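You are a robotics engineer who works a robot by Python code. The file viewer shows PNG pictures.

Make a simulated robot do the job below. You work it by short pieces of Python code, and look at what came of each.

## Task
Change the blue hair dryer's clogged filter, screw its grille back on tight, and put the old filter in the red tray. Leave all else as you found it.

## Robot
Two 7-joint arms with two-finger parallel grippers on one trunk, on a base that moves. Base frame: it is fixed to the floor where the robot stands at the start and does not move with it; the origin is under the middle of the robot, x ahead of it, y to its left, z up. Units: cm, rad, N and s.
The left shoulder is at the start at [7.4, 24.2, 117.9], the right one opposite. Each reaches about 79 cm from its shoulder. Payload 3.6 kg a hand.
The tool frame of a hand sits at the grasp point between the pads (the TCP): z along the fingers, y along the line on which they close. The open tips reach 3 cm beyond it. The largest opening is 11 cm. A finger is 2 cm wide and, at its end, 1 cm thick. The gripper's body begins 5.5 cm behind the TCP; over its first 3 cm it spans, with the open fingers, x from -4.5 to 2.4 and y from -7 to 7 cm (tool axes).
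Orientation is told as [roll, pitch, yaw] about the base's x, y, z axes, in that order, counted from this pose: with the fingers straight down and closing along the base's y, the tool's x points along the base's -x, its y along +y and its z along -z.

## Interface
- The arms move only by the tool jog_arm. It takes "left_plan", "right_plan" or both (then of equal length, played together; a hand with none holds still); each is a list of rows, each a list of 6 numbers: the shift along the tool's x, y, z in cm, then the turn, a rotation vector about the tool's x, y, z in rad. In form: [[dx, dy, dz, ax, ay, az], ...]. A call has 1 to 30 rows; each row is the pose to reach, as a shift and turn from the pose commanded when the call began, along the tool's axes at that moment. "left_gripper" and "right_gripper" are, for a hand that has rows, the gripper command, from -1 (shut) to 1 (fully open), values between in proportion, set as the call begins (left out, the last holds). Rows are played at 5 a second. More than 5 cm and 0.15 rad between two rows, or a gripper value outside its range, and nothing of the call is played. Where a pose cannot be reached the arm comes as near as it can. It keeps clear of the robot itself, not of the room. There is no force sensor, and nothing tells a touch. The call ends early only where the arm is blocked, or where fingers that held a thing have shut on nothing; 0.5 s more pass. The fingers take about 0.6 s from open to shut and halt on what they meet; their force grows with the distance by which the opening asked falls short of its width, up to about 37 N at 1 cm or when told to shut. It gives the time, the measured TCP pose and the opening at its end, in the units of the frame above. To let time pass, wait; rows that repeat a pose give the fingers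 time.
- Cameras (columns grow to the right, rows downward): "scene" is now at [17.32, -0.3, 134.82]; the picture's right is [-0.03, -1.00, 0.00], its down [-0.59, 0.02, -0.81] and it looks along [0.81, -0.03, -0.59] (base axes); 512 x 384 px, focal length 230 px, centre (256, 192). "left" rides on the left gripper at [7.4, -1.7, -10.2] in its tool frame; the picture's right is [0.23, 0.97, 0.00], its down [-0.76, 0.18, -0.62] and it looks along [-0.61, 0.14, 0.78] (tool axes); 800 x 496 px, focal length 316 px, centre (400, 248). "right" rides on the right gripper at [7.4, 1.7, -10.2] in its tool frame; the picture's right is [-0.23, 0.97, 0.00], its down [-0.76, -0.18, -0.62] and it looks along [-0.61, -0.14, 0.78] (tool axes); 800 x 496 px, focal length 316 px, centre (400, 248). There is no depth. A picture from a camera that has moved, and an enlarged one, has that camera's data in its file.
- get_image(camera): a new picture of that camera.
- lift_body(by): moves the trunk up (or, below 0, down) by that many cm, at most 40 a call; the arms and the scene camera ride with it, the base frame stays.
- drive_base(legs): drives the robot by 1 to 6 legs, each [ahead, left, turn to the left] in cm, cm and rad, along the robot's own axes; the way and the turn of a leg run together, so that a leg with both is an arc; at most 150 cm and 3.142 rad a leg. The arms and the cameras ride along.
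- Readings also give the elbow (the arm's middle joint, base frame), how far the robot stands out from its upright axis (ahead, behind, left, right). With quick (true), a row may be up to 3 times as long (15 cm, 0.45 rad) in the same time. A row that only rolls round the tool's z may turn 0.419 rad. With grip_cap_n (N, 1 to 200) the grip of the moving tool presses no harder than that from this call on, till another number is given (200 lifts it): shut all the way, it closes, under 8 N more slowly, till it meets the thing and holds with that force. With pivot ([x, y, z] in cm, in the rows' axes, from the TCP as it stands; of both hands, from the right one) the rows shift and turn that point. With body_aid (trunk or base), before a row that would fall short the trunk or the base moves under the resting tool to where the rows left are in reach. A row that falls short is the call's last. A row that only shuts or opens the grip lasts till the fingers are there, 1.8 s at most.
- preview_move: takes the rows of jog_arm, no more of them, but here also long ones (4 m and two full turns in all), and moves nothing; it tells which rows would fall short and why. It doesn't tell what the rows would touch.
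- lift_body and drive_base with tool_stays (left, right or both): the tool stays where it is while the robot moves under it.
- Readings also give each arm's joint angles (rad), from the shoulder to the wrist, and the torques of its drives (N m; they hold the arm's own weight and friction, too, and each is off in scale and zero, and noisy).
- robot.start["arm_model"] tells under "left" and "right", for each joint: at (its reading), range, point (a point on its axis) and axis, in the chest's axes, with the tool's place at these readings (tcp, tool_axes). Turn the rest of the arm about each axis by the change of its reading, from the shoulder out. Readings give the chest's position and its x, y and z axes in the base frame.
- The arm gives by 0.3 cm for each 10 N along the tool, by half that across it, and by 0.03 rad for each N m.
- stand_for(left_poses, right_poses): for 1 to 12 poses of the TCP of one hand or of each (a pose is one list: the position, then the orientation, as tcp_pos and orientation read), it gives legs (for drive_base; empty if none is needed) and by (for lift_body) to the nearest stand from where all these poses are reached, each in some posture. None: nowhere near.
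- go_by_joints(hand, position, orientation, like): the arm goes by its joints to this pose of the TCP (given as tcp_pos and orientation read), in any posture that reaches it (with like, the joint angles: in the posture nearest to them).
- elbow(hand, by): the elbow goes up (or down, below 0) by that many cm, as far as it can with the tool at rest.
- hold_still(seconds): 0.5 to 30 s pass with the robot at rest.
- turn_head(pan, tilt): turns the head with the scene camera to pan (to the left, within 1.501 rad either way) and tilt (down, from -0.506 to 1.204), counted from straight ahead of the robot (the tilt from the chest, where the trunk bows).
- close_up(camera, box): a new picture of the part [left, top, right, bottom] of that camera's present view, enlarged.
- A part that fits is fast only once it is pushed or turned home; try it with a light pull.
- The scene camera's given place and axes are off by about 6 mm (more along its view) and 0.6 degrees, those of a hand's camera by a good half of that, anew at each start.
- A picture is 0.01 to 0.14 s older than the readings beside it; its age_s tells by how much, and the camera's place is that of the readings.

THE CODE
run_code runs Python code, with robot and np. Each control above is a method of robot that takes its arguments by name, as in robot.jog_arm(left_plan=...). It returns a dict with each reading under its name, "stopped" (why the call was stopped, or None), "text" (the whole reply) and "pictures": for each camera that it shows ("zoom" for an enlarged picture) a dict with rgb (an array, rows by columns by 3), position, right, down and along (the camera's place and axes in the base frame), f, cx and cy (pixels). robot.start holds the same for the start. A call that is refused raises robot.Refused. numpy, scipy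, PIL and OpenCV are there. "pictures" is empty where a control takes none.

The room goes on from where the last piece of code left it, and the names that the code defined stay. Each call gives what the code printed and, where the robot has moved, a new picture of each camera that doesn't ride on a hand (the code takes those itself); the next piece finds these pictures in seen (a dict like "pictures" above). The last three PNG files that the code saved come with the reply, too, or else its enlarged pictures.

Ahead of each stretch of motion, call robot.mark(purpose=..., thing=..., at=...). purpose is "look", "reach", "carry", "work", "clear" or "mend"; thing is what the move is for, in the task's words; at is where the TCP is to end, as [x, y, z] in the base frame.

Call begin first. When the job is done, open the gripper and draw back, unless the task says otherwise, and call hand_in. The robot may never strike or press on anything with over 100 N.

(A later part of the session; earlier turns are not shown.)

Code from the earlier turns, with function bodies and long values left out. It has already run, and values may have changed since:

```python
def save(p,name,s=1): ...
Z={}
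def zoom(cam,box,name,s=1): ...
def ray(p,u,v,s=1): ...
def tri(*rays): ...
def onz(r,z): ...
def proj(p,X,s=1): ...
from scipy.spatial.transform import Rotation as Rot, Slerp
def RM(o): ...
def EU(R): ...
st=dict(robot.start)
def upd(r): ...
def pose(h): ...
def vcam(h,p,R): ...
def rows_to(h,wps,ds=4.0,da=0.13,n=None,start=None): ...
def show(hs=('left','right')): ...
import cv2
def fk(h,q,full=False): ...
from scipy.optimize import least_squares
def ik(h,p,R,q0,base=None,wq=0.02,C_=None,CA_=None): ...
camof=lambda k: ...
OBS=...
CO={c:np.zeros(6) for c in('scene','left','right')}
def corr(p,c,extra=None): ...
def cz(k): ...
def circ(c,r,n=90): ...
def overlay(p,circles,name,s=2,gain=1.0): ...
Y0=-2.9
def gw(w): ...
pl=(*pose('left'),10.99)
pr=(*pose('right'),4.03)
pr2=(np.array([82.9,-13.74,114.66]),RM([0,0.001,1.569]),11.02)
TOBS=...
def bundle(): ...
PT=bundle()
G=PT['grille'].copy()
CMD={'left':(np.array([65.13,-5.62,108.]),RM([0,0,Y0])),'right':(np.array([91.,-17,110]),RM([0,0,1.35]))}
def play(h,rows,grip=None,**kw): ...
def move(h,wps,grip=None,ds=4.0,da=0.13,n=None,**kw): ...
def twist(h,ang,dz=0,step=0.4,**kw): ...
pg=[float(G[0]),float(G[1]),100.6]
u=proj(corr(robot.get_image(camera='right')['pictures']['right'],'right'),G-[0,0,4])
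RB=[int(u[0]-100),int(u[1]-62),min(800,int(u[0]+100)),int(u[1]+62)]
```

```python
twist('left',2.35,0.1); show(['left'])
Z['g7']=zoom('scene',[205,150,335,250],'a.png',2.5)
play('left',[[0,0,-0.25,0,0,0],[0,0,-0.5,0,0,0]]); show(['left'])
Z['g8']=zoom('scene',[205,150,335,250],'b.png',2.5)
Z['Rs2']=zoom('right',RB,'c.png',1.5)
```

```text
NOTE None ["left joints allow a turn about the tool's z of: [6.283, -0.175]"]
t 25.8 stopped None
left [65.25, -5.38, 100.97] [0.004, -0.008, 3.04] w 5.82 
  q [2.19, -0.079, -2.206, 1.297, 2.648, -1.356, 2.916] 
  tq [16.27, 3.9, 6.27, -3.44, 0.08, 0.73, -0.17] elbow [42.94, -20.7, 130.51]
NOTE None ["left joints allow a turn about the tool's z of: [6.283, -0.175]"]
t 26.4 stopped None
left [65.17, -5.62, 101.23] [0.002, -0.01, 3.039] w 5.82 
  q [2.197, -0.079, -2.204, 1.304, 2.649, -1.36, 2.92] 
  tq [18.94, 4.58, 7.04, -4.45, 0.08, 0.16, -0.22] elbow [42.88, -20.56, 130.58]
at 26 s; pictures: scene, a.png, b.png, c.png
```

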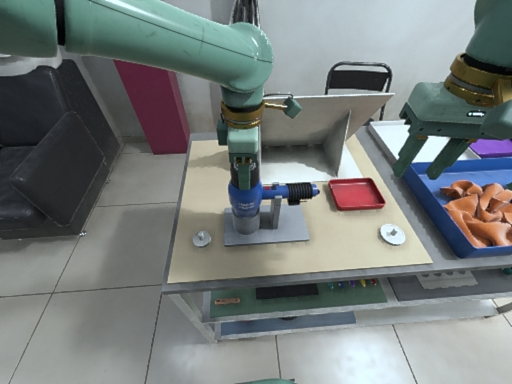

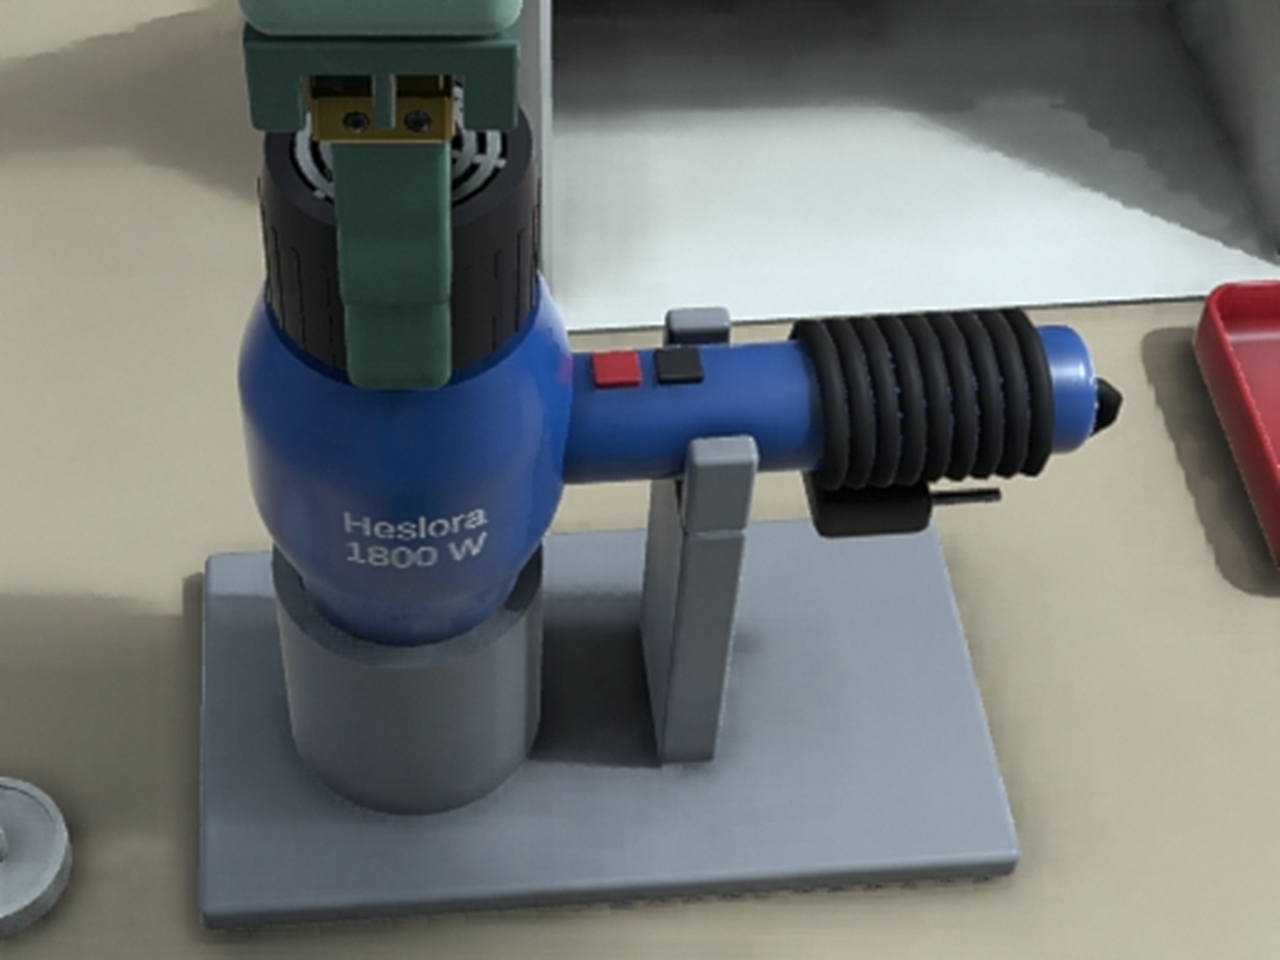

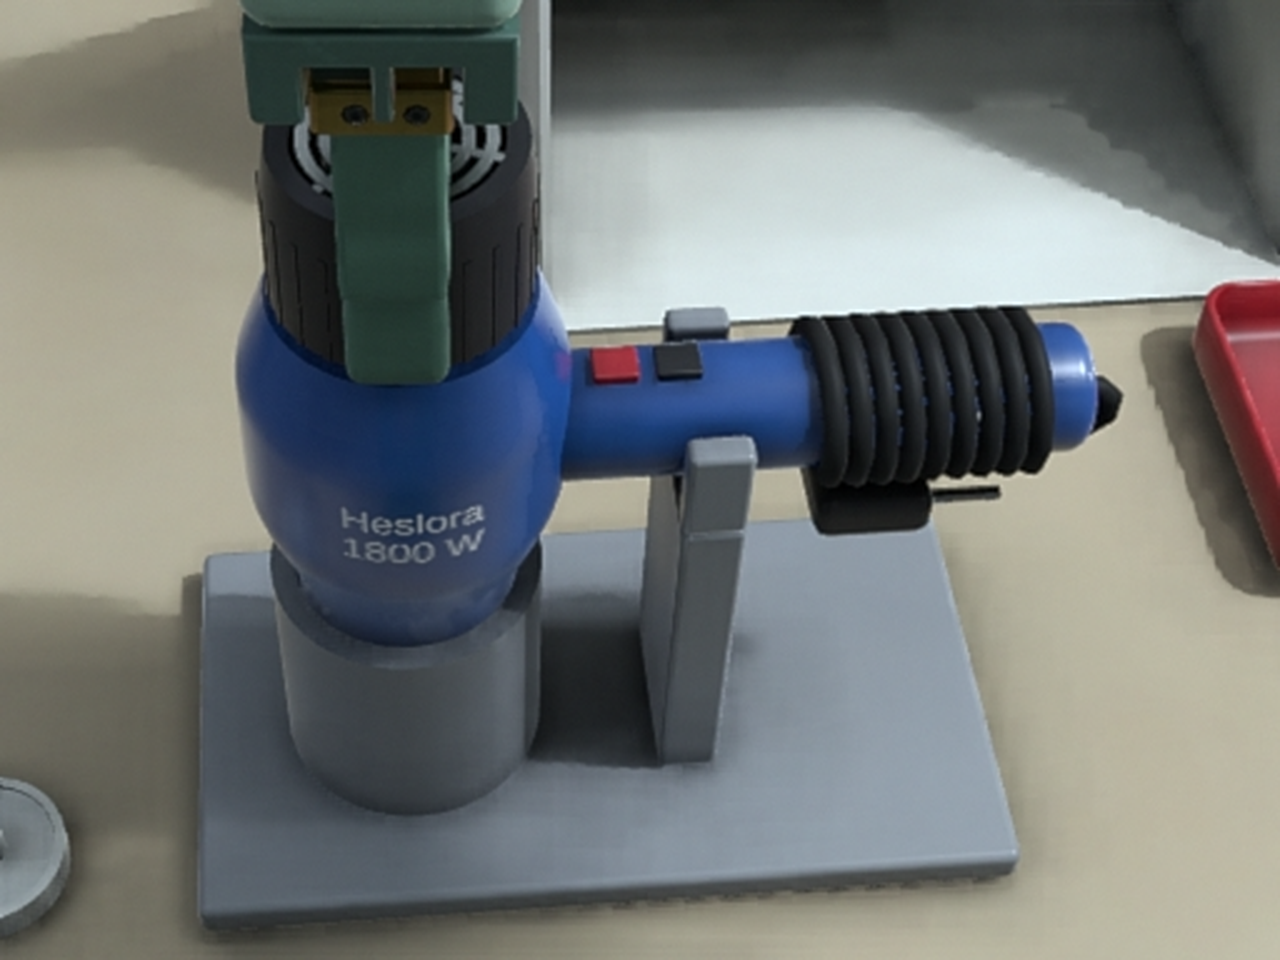

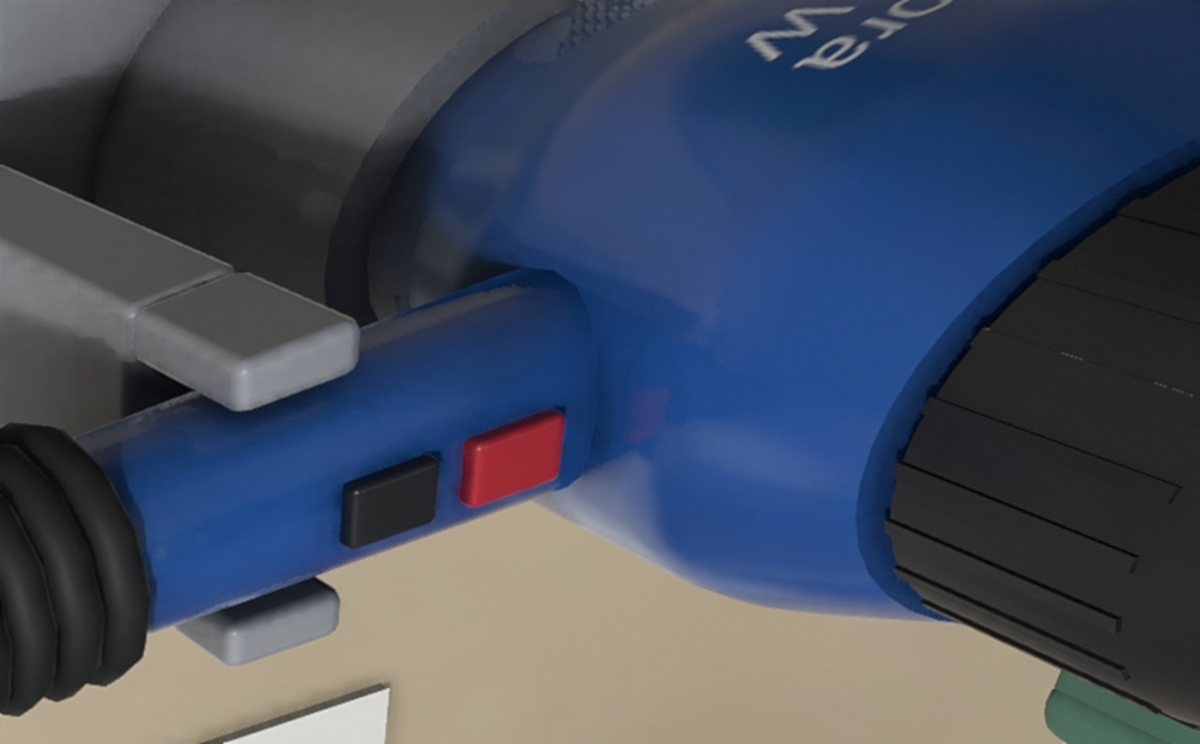

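```python
play('left',[[0,0,0.5,0,0,0]])
play('left',[[0]*6],grip=gw(7.6))
print(robot.preview_move(left_plan=[[0,0,0,0,0,5.9*i/15] for i in range(1,16)])['text'])
twist('left',-5.9); show(['left'])
Z['g9']=zoom('scene',[205,150,335,250],'a.png',2.5)
if not st['stopped']:
    play('left',[[0]*6],grip=-1); show(['left'])
    print(robot.preview_move(left_plan=[[0,0,-0.3*i/15,0,0,-5.8*i/15] for i in range(1,16)])['text'])
    Z['Rs3']=zoom('right',RB,'c.png',1.5)
print(CMD['left'][0],EU(CMD['left'][1]))
```

```text
NOTE None ["left joints allow a turn about the tool's z of: [6.283, -0.175]"]
NOTE None ["left joints allow a turn about the tool's z of: [6.283, -0.175]"]
every row is in reach
NOTE None ["left joints allow a turn about the tool's z of: [0.873, -6.109]"]
t 31.0 stopped None
left [65.12, -5.52, 100.98] [-0.004, 0.004, -2.859] w 7.6 
  q [1.464, 0.0, -1.121, 1.312, 2.143, -2.471, -2.285] 
  tq [16.51, -1.39, 6.31, 2.82, -0.02, 0.02, -0.16] elbow [40.84, -18.31, 111.08]
NOTE None ["left joints allow a turn about the tool's z of: [0.873, -6.109]"]
t 31.9 stopped None
left [65.13, -5.7, 100.89] [-0.004, 0.004, -2.859] w 5.81 
  q [1.466, 0.002, -1.124, 1.316, 2.147, -2.471, -2.281] 
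  tq [16.83, -1.45, 6.65, 2.9, 0.08, 0.14, -0.17] elbow [40.81, -18.51, 111.16]
every row is in reach
[ 65.08674759  -5.54032833 100.92      ] [ 0.          0.         -2.85840735]
at 32 s; pictures: scene, a.png, c.png
```

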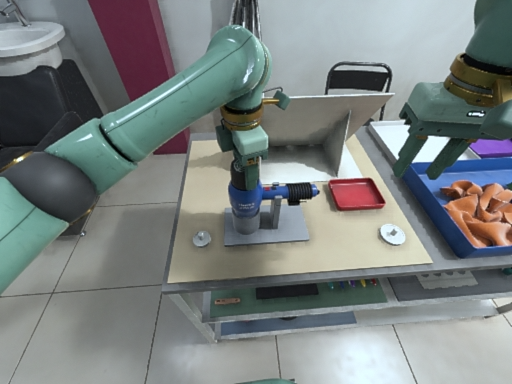

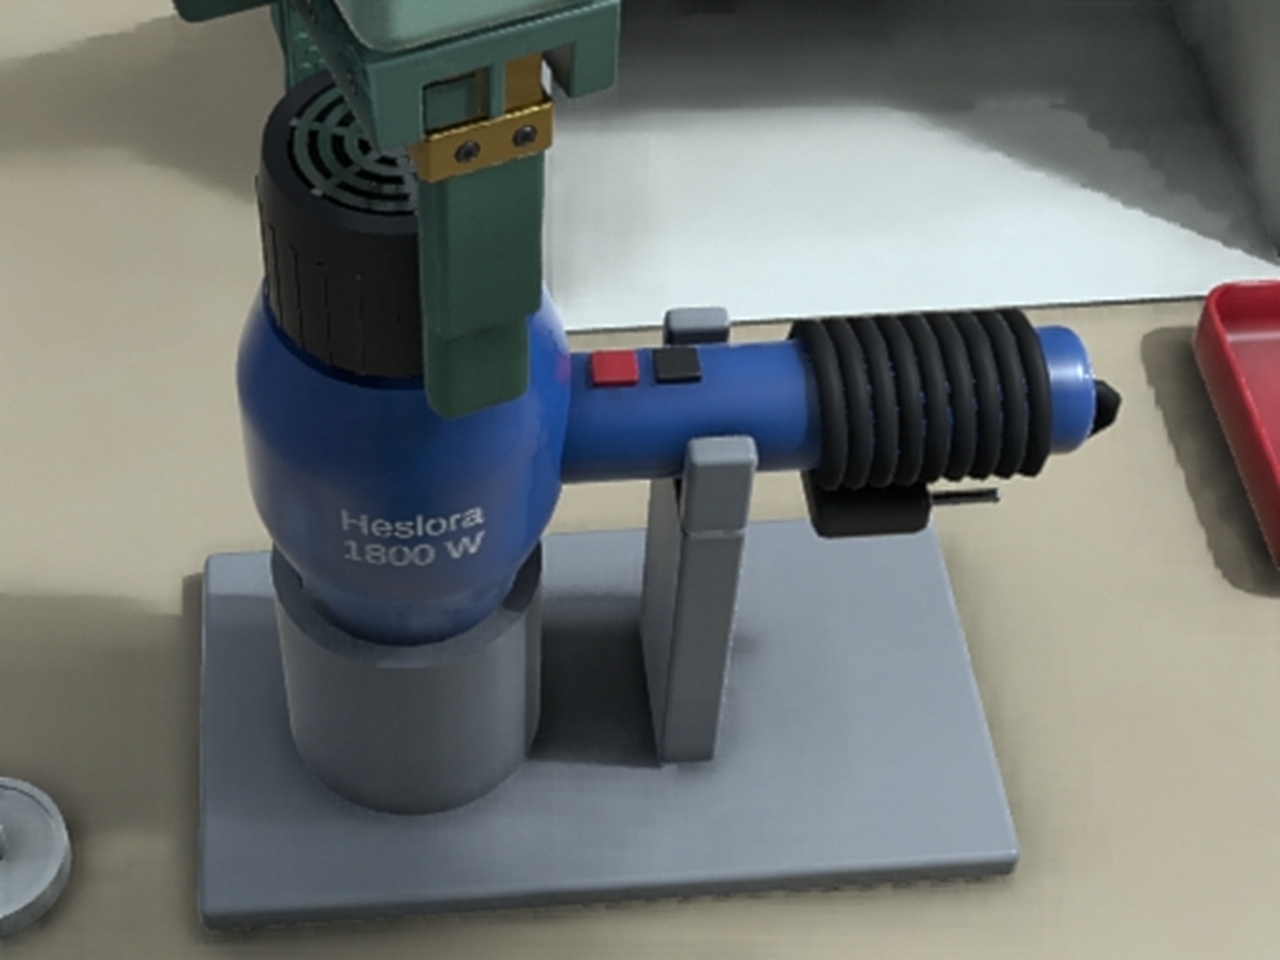

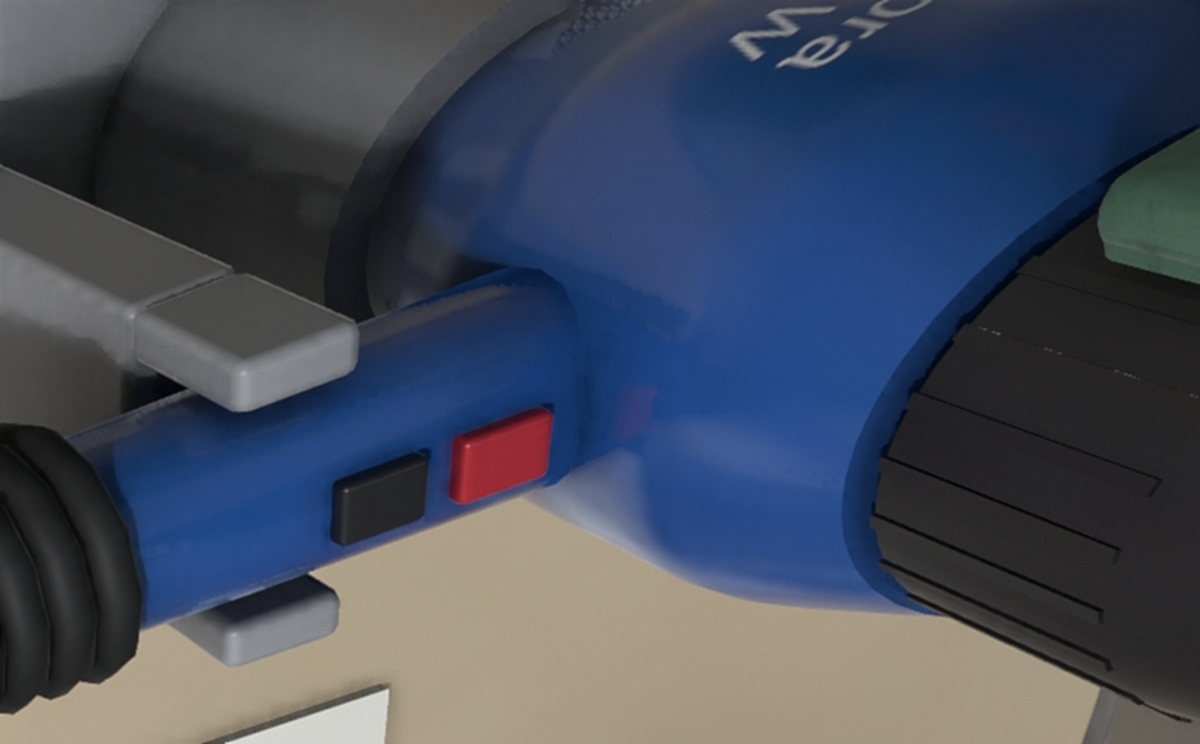

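```python
n=10
rows=[[0,0,-(0.19*i/n+(0.22 if i==n-1 else 0.45 if i==n else 0)),0,0,-4.0*i/n] for i in range(1,n+1)]
try:
    play('left',rows)
except robot.Refused as e: print(e)
show(['left'])
Z['g10']=zoom('scene',[205,150,335,250],'a.png',2.5)
Z['Rs4']=zoom('right',RB,'c.png',1.5)
```

```text
row 9 steps farther than a row can; nothing moved
t 31.9 stopped None
left [65.13, -5.7, 100.89] [-0.004, 0.004, -2.859] w 5.81 
  q [1.466, 0.002, -1.124, 1.316, 2.147, -2.471, -2.281] 
  tq [16.83, -1.45, 6.65, 2.9, 0.08, 0.14, -0.17] elbow [40.81, -18.51, 111.16]
at 32 s; pictures: scene, a.png, c.png
```

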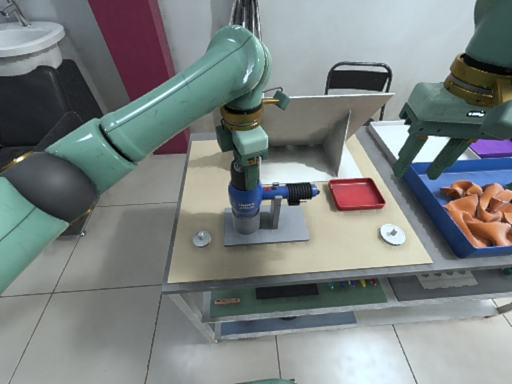

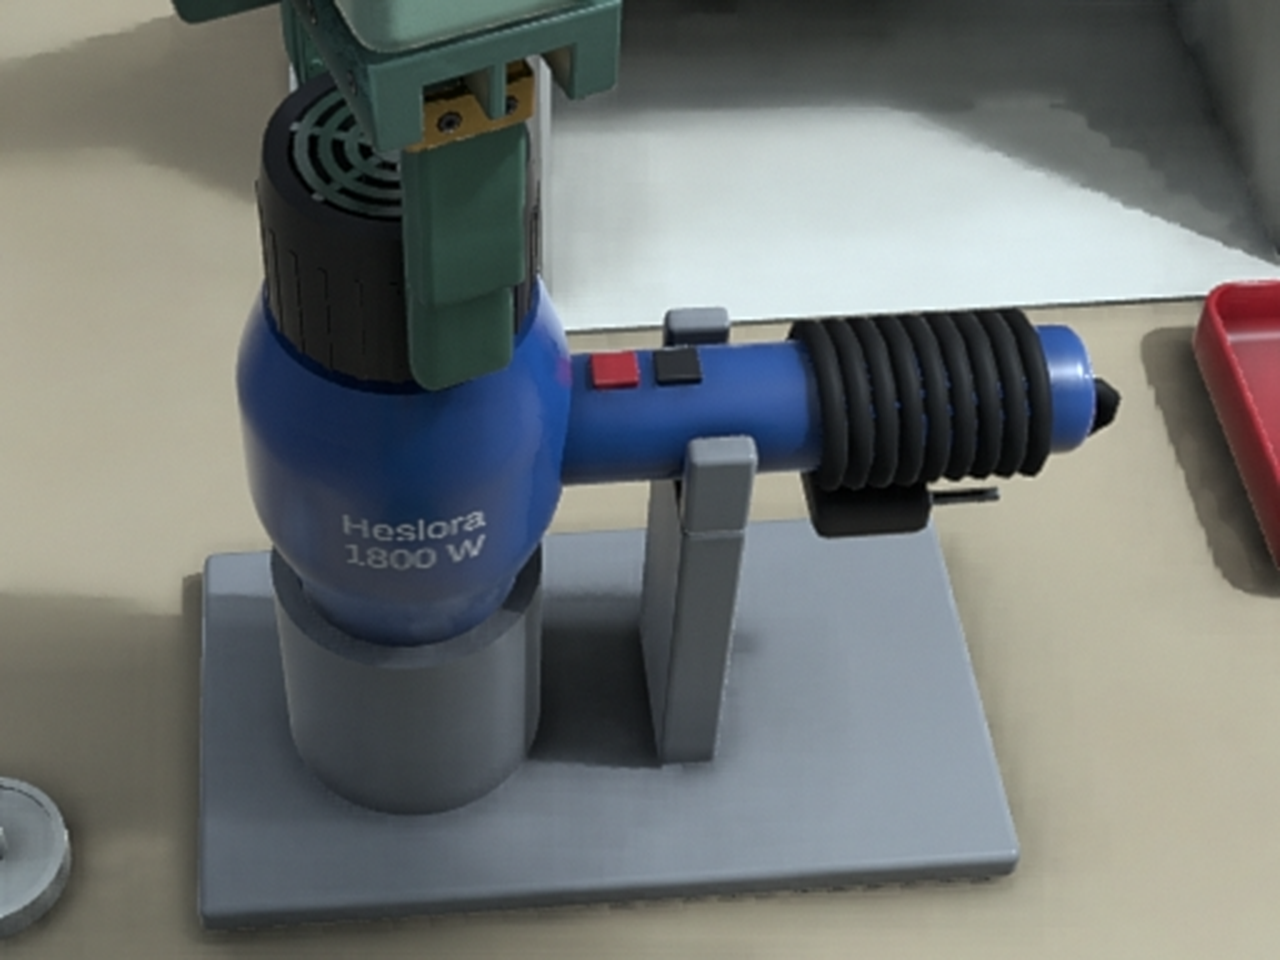

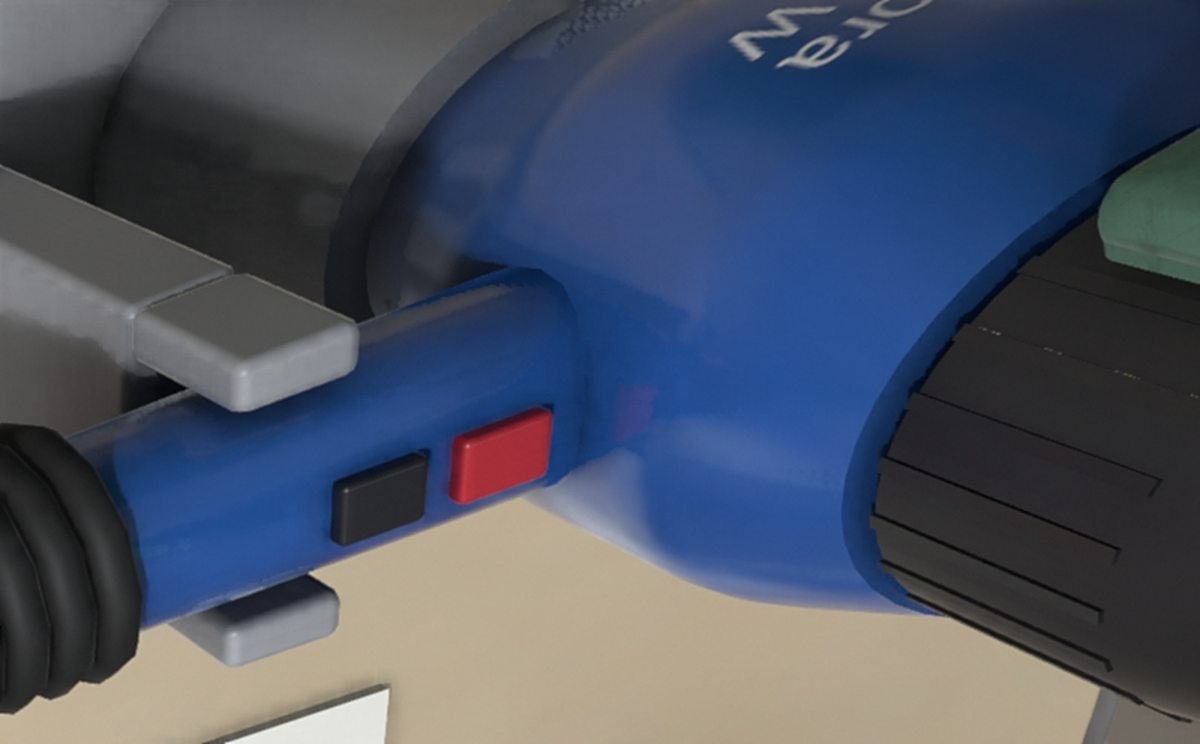

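```python
rows=[[0,0,-0.19*i/n,0,0,-4.0*i/n] for i in range(1,n+1)]+[[0,0,-0.45,0,0,-4.1],[0,0,-0.7,0,0,-4.15]]
play('left',rows)
show(['left'])
Z['g10']=zoom('scene',[205,150,335,250],'a.png',2.5)
Z['Rs4']=zoom('right',RB,'c.png',1.5)
```

```text
NOTE None ["left joints allow a turn about the tool's z of: [5.061, -1.92]"]
t 34.8 stopped None
left [65.1, -5.54, 101.41] [0.012, -0.003, 1.294] w 5.81 
  q [2.018, 0.021, -1.918, 1.306, 2.423, -1.606, 1.389] 
  tq [19.37, 2.28, 8.83, -2.34, 0.21, 0.47, -0.13] elbow [40.01, -18.62, 126.24]
at 35 s; pictures: scene, a.png, c.png
```

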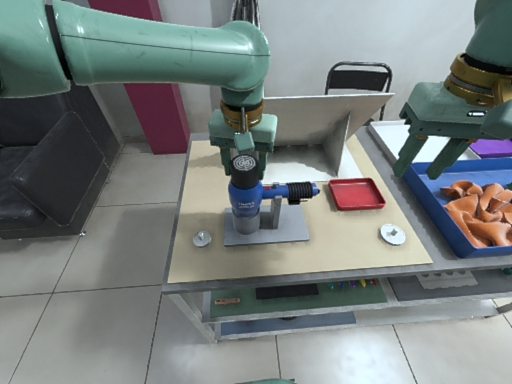

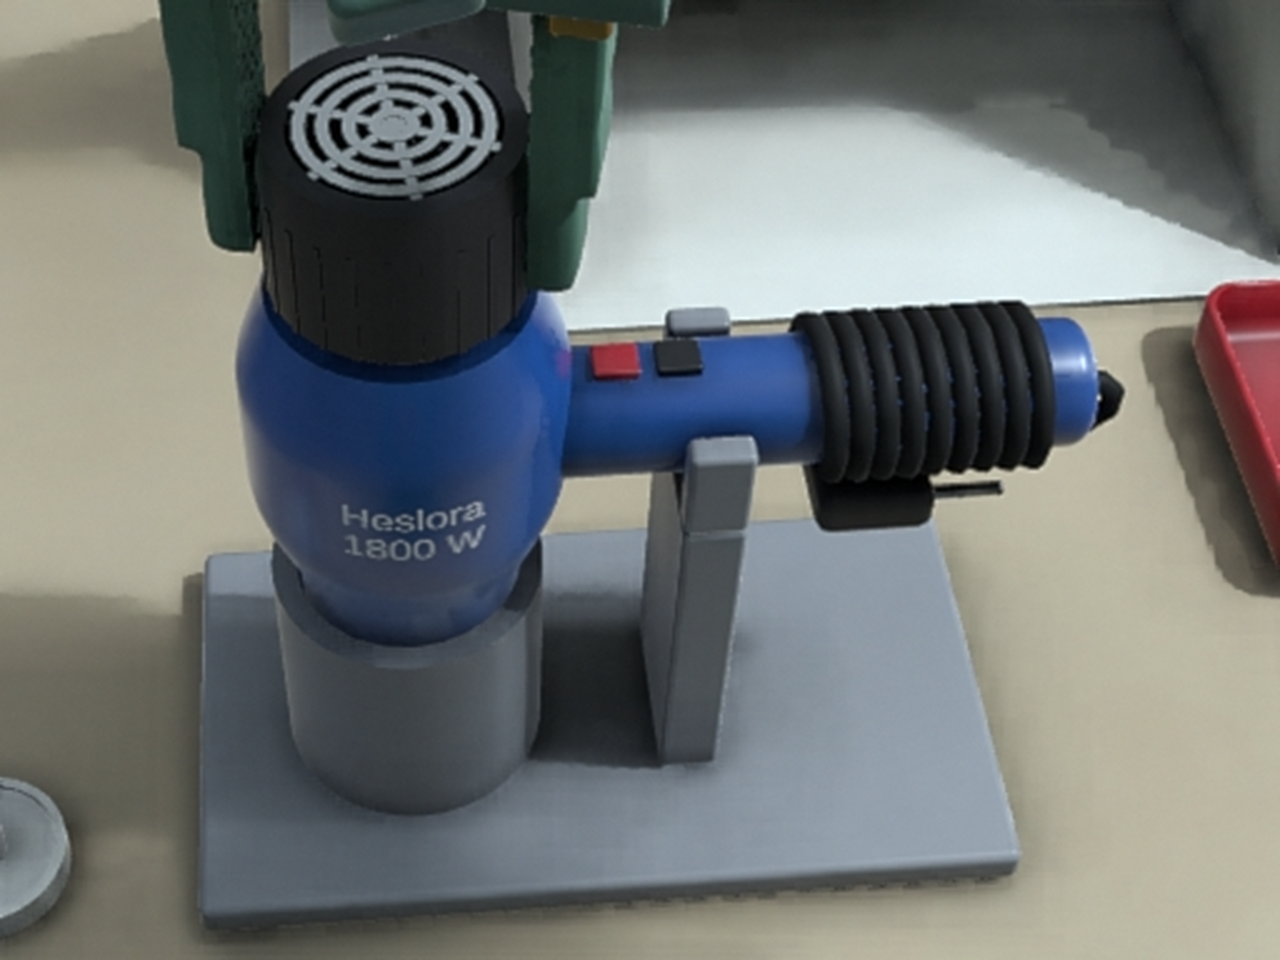

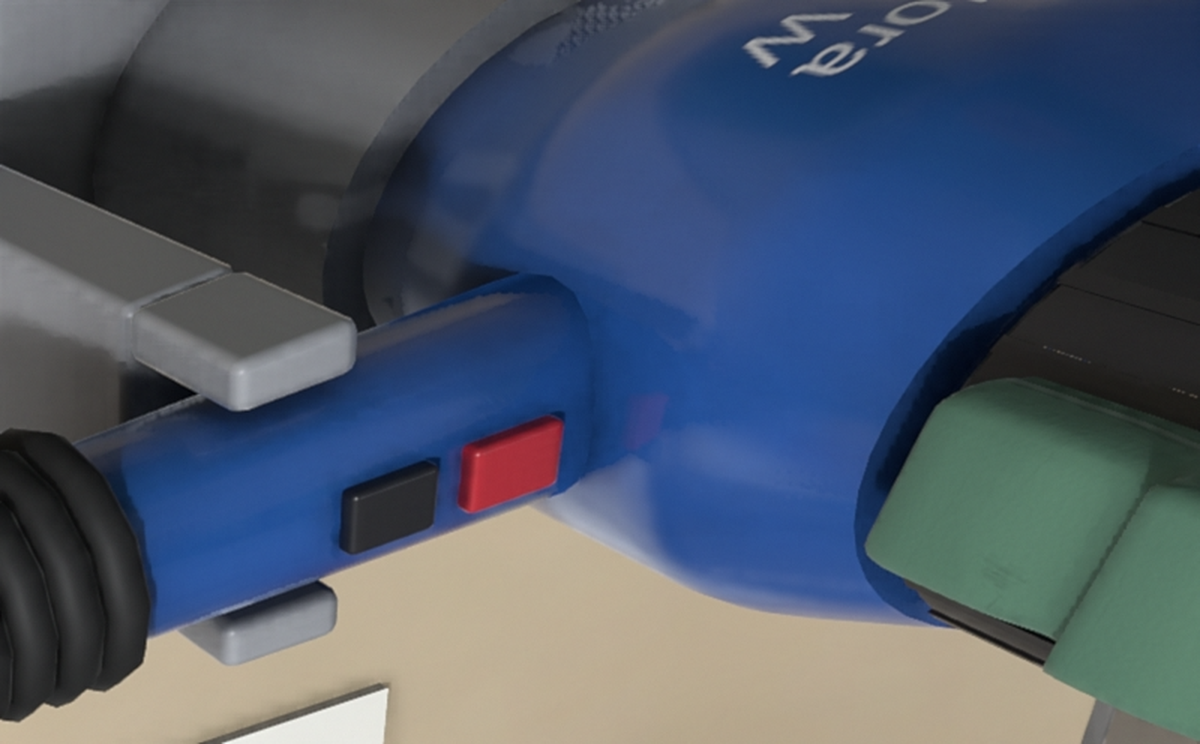

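```python
def shift(a,b,box):
    x0,y0,x1,y1=[int(v/2.5) for v in box]
    A=cv2.cvtColor(Z[a]['rgb'],cv2.COLOR_RGB2GRAY).astype(np.float32);B=cv2.cvtColor(Z[b]['rgb'],cv2.COLOR_RGB2GRAY).astype(np.float32)
    up=lambda I:cv2.resize(I,None,fx=5,fy=5,interpolation=cv2.INTER_CUBIC)
    m=cv2.matchTemplate(up(B[y0-10:y1+10,x0-10:x1+10]),up(A[y0:y1,x0:x1]),cv2.TM_CCOEFF_NORMED)
    _,c,_,l=cv2.minMaxLoc(m); return (np.array(l)-50)/2,round(c,2)
def chk(k): print(k,'label',shift('dry3',k,(330,500,500,580)),'cord',shift('dry3',k,(800,320,1130,500)),'plate',shift('dry3',k,(940,800,1050,900)),shift('dry3',k,(180,860,280,930)))
twist('left',1.75,0.05); show(['left'])
Z['g11']=zoom('scene',[205,150,335,250],'a.png',2.5)
for k in ['g4','g5','g6','g7','g8','g9','g10','g11']: chk(k)
Z['Rs5']=zoom('right',RB,'c.png',1.5)
```

```text
NOTE None ["left joints allow a turn about the tool's z of: [6.283, -0.175]"]
t 36.3 stopped None
left [65.05, -5.57, 101.42] [-0.001, -0.005, 3.046] w 5.81 
  q [2.192, -0.065, -2.178, 1.307, 2.632, -1.377, 2.944] 
  tq [19.03, 5.03, 6.56, -4.29, -0.04, 0.18, -0.2] elbow [42.42, -20.79, 130.37]
g4 label (array([-0.5,  2. ]), 0.97) cord (array([-0.5, -0.5]), 1.0) plate (array([0., 0.]), 1.0) (array([ 0. , -0.5]), 0.93)
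g5 label (array([ 0., -1.]), 0.95) cord (array([-2., -5.]), 0.99) plate (array([0., 0.]), 1.0) (array([ 0. , -0.5]), 0.94)
g6 label (array([2.5, 0.5]), 0.96) cord (array([-1. , -4.5]), 0.99) plate (array([0. , 0.5]), 1.0) (array([0.5, 0. ]), 0.96)
g7 label (array([2.5, 1. ]), 0.95) cord (array([-0.5, -4.5]), 0.99) plate (array([0.5, 0.5]), 1.0) (array([ 0.5, -0.5]), 0.96)
g8 label (array([ 0. , -2.5]), 0.98) cord (array([ 0., -7.]), 0.99) plate (array([-0.5,  0.5]), 1.0) (array([-1.,  0.]), 0.92)
g9 label (array([ 0. , -0.5]), 0.96) cord (array([-2., -4.]), 0.99) plate (array([0., 0.]), 1.0) (array([ 0.5, -0.5]), 0.94)
g10 label (array([ 0.5, -6. ]), 0.94) cord (array([  1. , -11.5]), 0.98) plate (array([1. , 0.5]), 0.99) (array([0.5, 0. ]), 0.95)
g11 label (array([ 0.5, -5. ]), 0.98) cord (array([  2., -10.]), 0.99) plate (array([2., 0.]), 0.99) (array([-1. , -0.5]), 0.93)
at 36 s; pictures: scene, a.png, c.png
```

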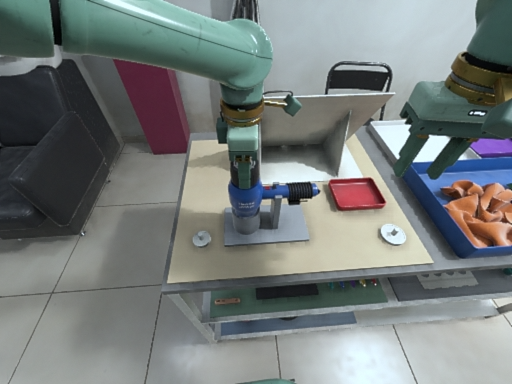

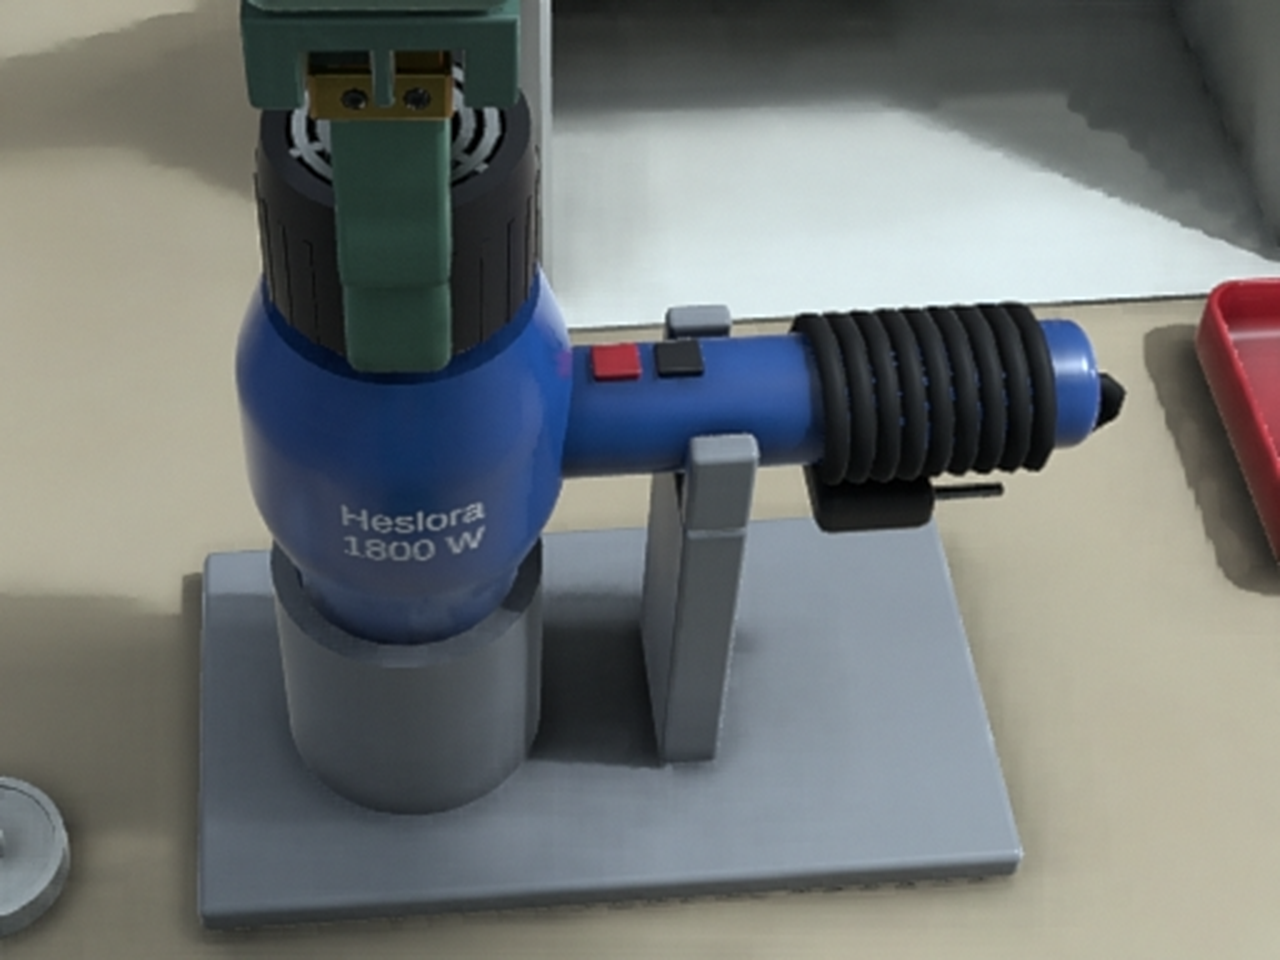

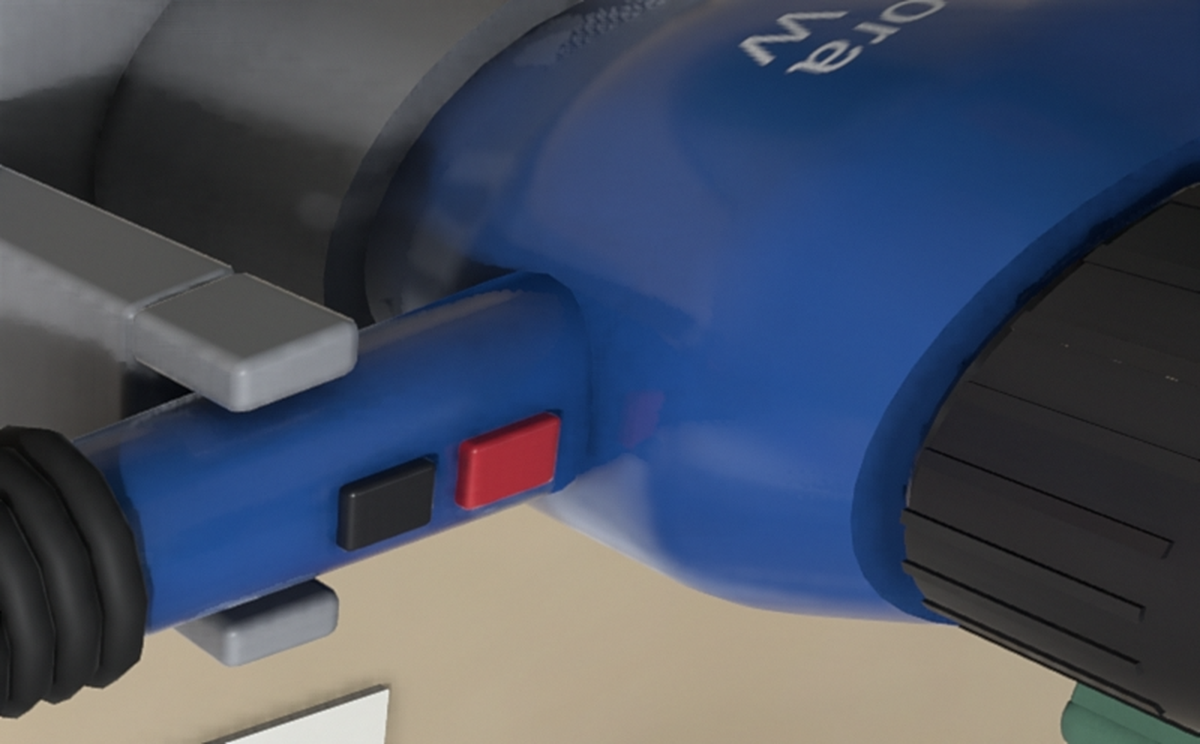

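```python
play('left',[[0,0,0.47,0,0,0]])
play('left',[[0]*6],grip=gw(7.6))
twist('left',-5.9); show(['left'])
Z['g12']=zoom('scene',[205,150,335,250],'a.png',2.5); chk('g12')
if not st['stopped']:
    play('left',[[0]*6],grip=-1); show(['left'])
    rows=[[0,0,-0.28*i/14,0,0,-5.65*i/14] for i in range(1,15)]+[[0,0,-0.53,0,0,-5.75],[0,0,-0.78,0,0,-5.8]]
    t=robot.preview_move(left_plan=rows)['text']; print(t)
    if t.startswith('every'):
        play('left',rows); show(['left'])
        Z['g13']=zoom('scene',[205,150,335,250],'b.png',2.5); chk('g13')
        Z['Rs6']=zoom('right',RB,'c.png',1.5)
print(CMD['left'][0],EU(CMD['left'][1]))
```

```text
NOTE None ["left joints allow a turn about the tool's z of: [6.283, -0.175]"]
NOTE None ["left joints allow a turn about the tool's z of: [6.283, -0.175]"]
NOTE None ["left joints allow a turn about the tool's z of: [0.873, -6.109]"]
t 42.2 stopped None
left [65.13, -5.52, 101.19] [0.002, 0.001, -2.864] w 7.58 
  q [1.47, 0.0, -1.119, 1.306, 2.161, -2.484, -2.281] 
  tq [17.04, -0.49, 5.83, 2.56, -0.03, 0.1, -0.15] elbow [40.77, -18.48, 111.69]
g12 label (array([-0.5,  0.5]), 0.94) cord (array([-3.5, -3. ]), 0.99) plate (array([-1. ,  0.5]), 0.99) (array([1., 0.]), 0.95)
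NOTE None ["left joints allow a turn about the tool's z of: [0.873, -6.109]"]
t 43.2 stopped None
left [65.16, -5.52, 101.22] [0.002, 0.001, -2.862] w 5.81 
  q [1.471, -0.002, -1.119, 1.302, 2.161, -2.482, -2.281] 
  tq [16.23, -0.82, 6.12, 2.05, -0.39, -0.14, -0.18] elbow [40.67, -18.45, 111.6]
every row is in reach
NOTE None ["left joints allow a turn about the tool's z of: [6.283, -0.349]"]
t 46.9 stopped None
left [65.11, -5.63, 101.77] [0.001, -0.009, 2.946] w 5.8 
  q [2.194, -0.059, -2.175, 1.307, 2.634, -1.388, 2.848] 
  tq [18.94, 5.42, 6.71, -4.42, -0.11, 0.18, -0.17] elbow [42.36, -20.51, 130.66]
g13 label (array([-1.5, -3.5]), 0.95) cord (array([-1., -8.]), 0.99) plate (array([0., 0.]), 1.0) (array([-1.5,  0. ]), 0.93)
[ 65.08674759  -5.54032833 101.98      ] [0.         0.         2.94159265]
at 47 s; pictures: scene, a.png, b.png, c.png
```

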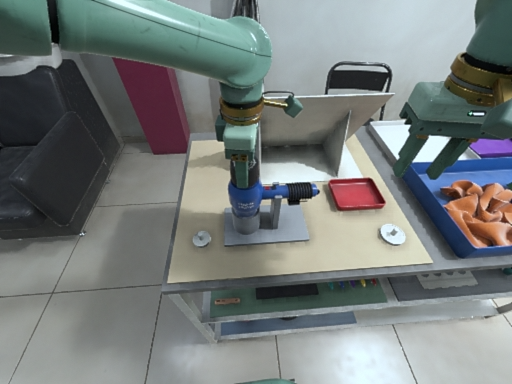

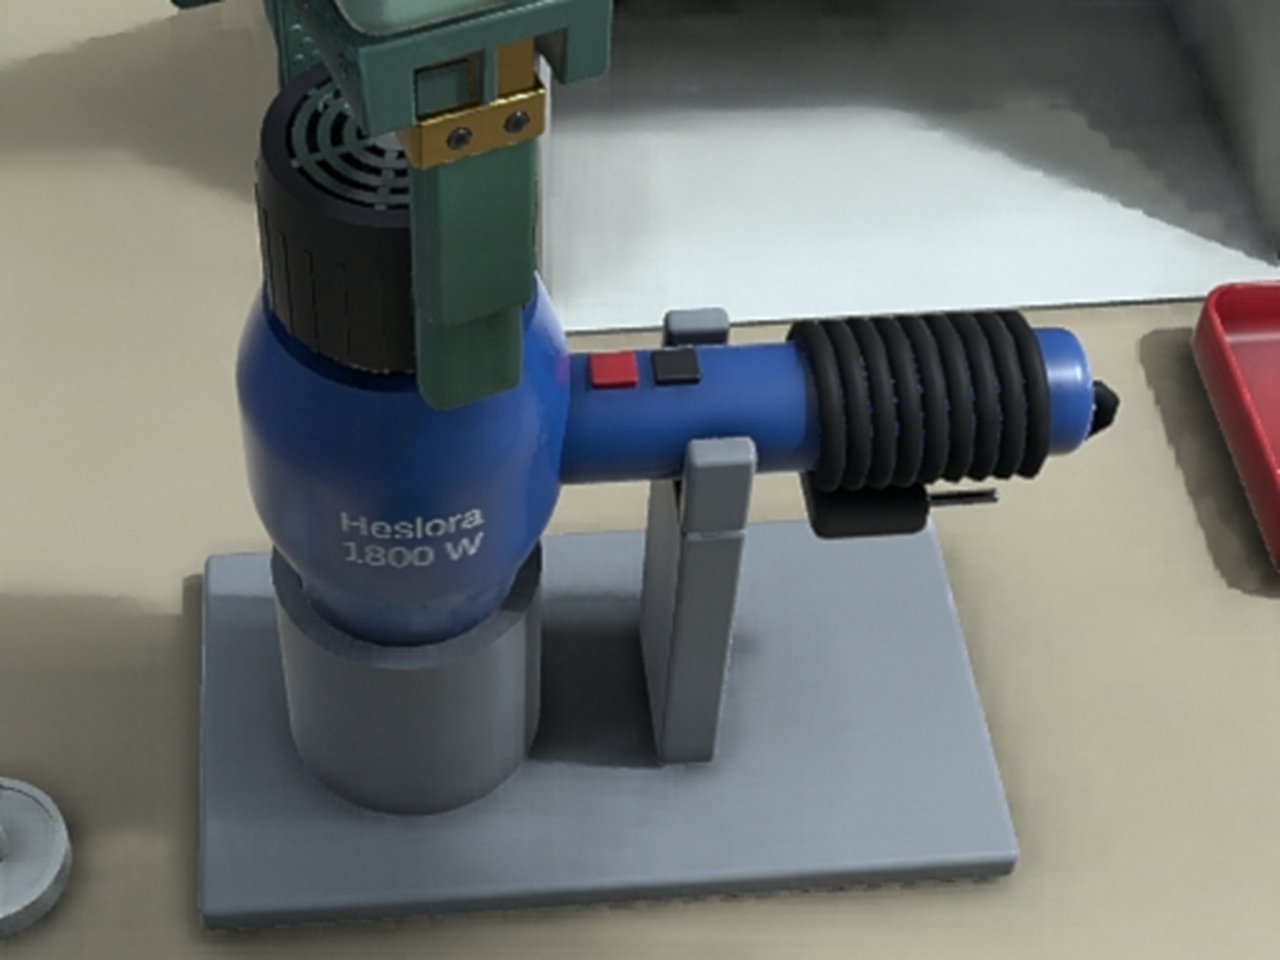

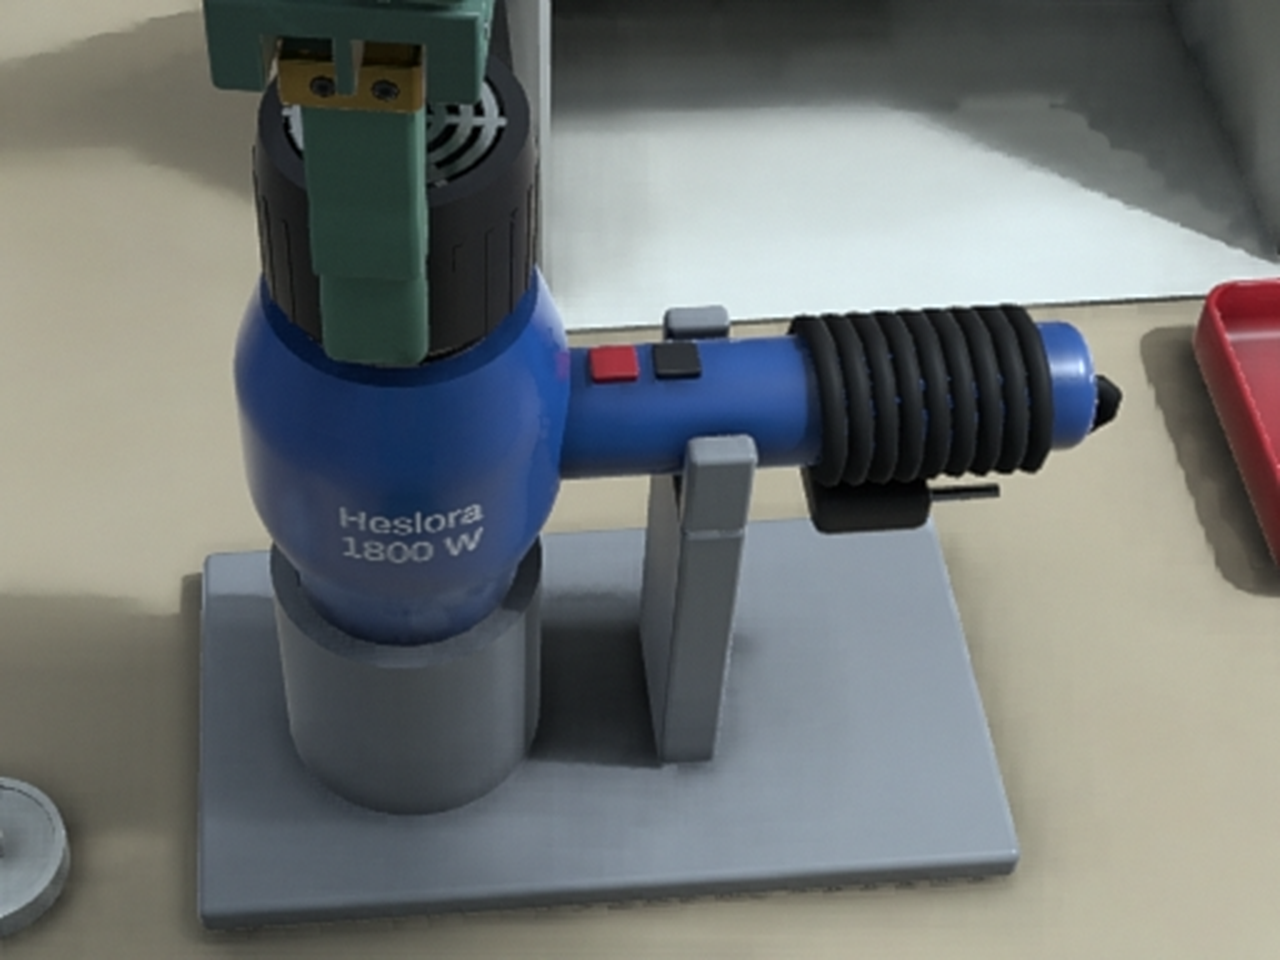

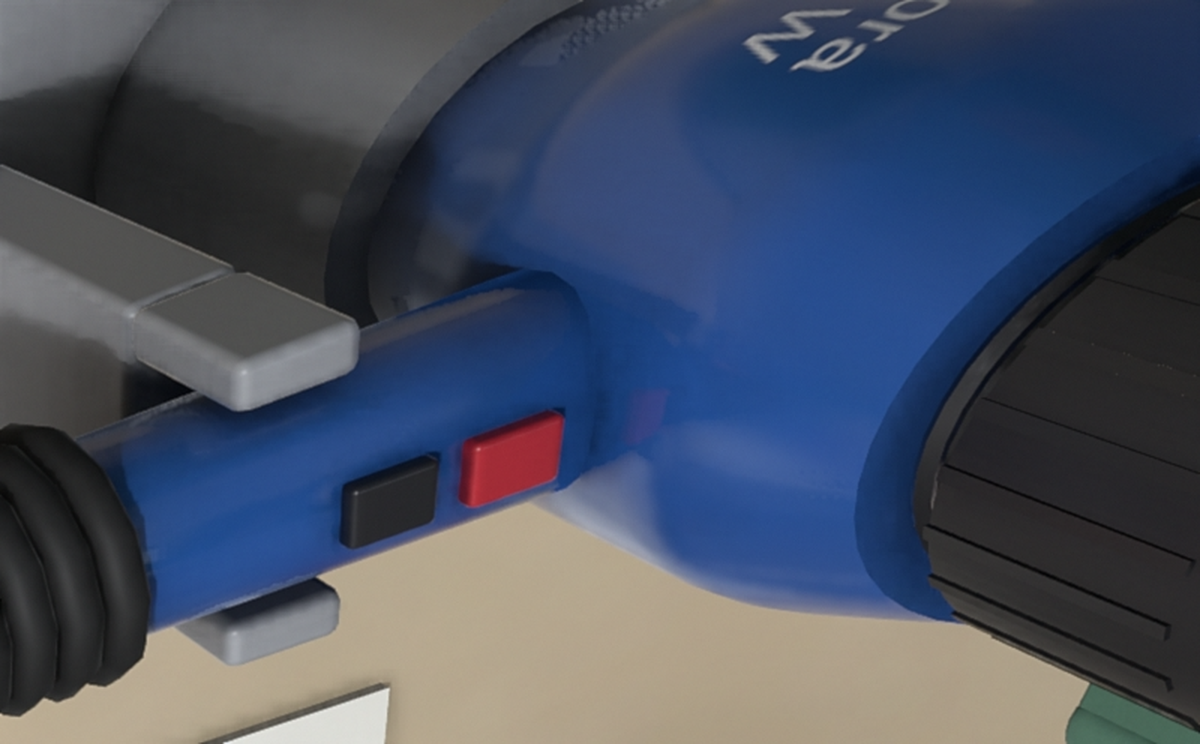

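```python
play('left',[[0,0,0.5,0,0,0]])
play('left',[[0]*6],grip=gw(7.6))
twist('left',-5.8); show(['left'])
Z['g14']=zoom('scene',[205,150,335,250],'a.png',2.5); chk('g14')
if not st['stopped']:
    play('left',[[0]*6],grip=-1); show(['left'])
    Z['Lh1']=zoom('left',[270,190,480,320],'d.png',1.5)
    rows=[[0,0,-0.28*i/14,0,0,-5.65*i/14] for i in range(1,15)]+[[0,0,-0.53,0,0,-5.75],[0,0,-0.78,0,0,-5.8]]
    t=robot.preview_move(left_plan=rows)['text']; print(t)
    if t.startswith('every'):
        play('left',rows); show(['left'])
        Z['g15']=zoom('scene',[205,150,335,250],'b.png',2.5); chk('g15')
        Z['Rs7']=zoom('right',RB,'c.png',1.5)
print(CMD['left'][0],EU(CMD['left'][1]))
```

```text
NOTE None ["left joints allow a turn about the tool's z of: [6.283, -0.349]"]
NOTE None ["left joints allow a turn about the tool's z of: [6.283, -0.349]"]
NOTE None ["left joints allow a turn about the tool's z of: [0.873, -6.109]"]
t 51.4 stopped None
left [65.07, -5.56, 101.55] [0.001, 0.002, -2.862] w 7.58 
  q [1.471, -0.005, -1.108, 1.306, 2.171, -2.501, -2.267] 
  tq [16.69, -1.42, 6.22, 2.18, -0.12, 0.05, -0.15] elbow [40.83, -18.5, 111.62]
g14 label (array([-1.5,  0. ]), 0.97) cord (array([-4., -4.]), 0.99) plate (array([-0.5,  0. ]), 1.0) (array([ 0.5, -0.5]), 0.94)
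NOTE None ["left joints allow a turn about the tool's z of: [0.873, -6.109]"]
t 52.4 stopped None
left [65.02, -5.54, 101.51] [0.001, 0.002, -2.86] w 5.87 
  q [1.471, -0.003, -1.108, 1.307, 2.169, -2.501, -2.265] 
  tq [17.11, -0.84, 6.75, 2.69, 0.04, 0.06, -0.24] elbow [40.74, -18.69, 111.34]
every row is in reach
NOTE None ["left joints allow a turn about the tool's z of: [6.283, -0.349]"]
t 56.1 stopped None
left [64.96, -5.5, 102.15] [0.0, 0.0, 2.947] w 5.86 
  q [2.196, -0.058, -2.175, 1.304, 2.642, -1.386, 2.838] 
  tq [16.71, 4.46, 5.28, -3.14, -0.13, 0.09, -0.24] elbow [42.3, -20.52, 130.86]
g15 label (array([-1. ,  2.5]), 0.97) cord (array([-5.5, -3. ]), 0.99) plate (array([-1.5,  1. ]), 0.99) (array([0.5, 0.5]), 0.95)
[ 65.08674759  -5.54032833 102.26      ] [0.         0.         2.94159265]
at 56 s; pictures: scene, d.png, b.png, c.png
```

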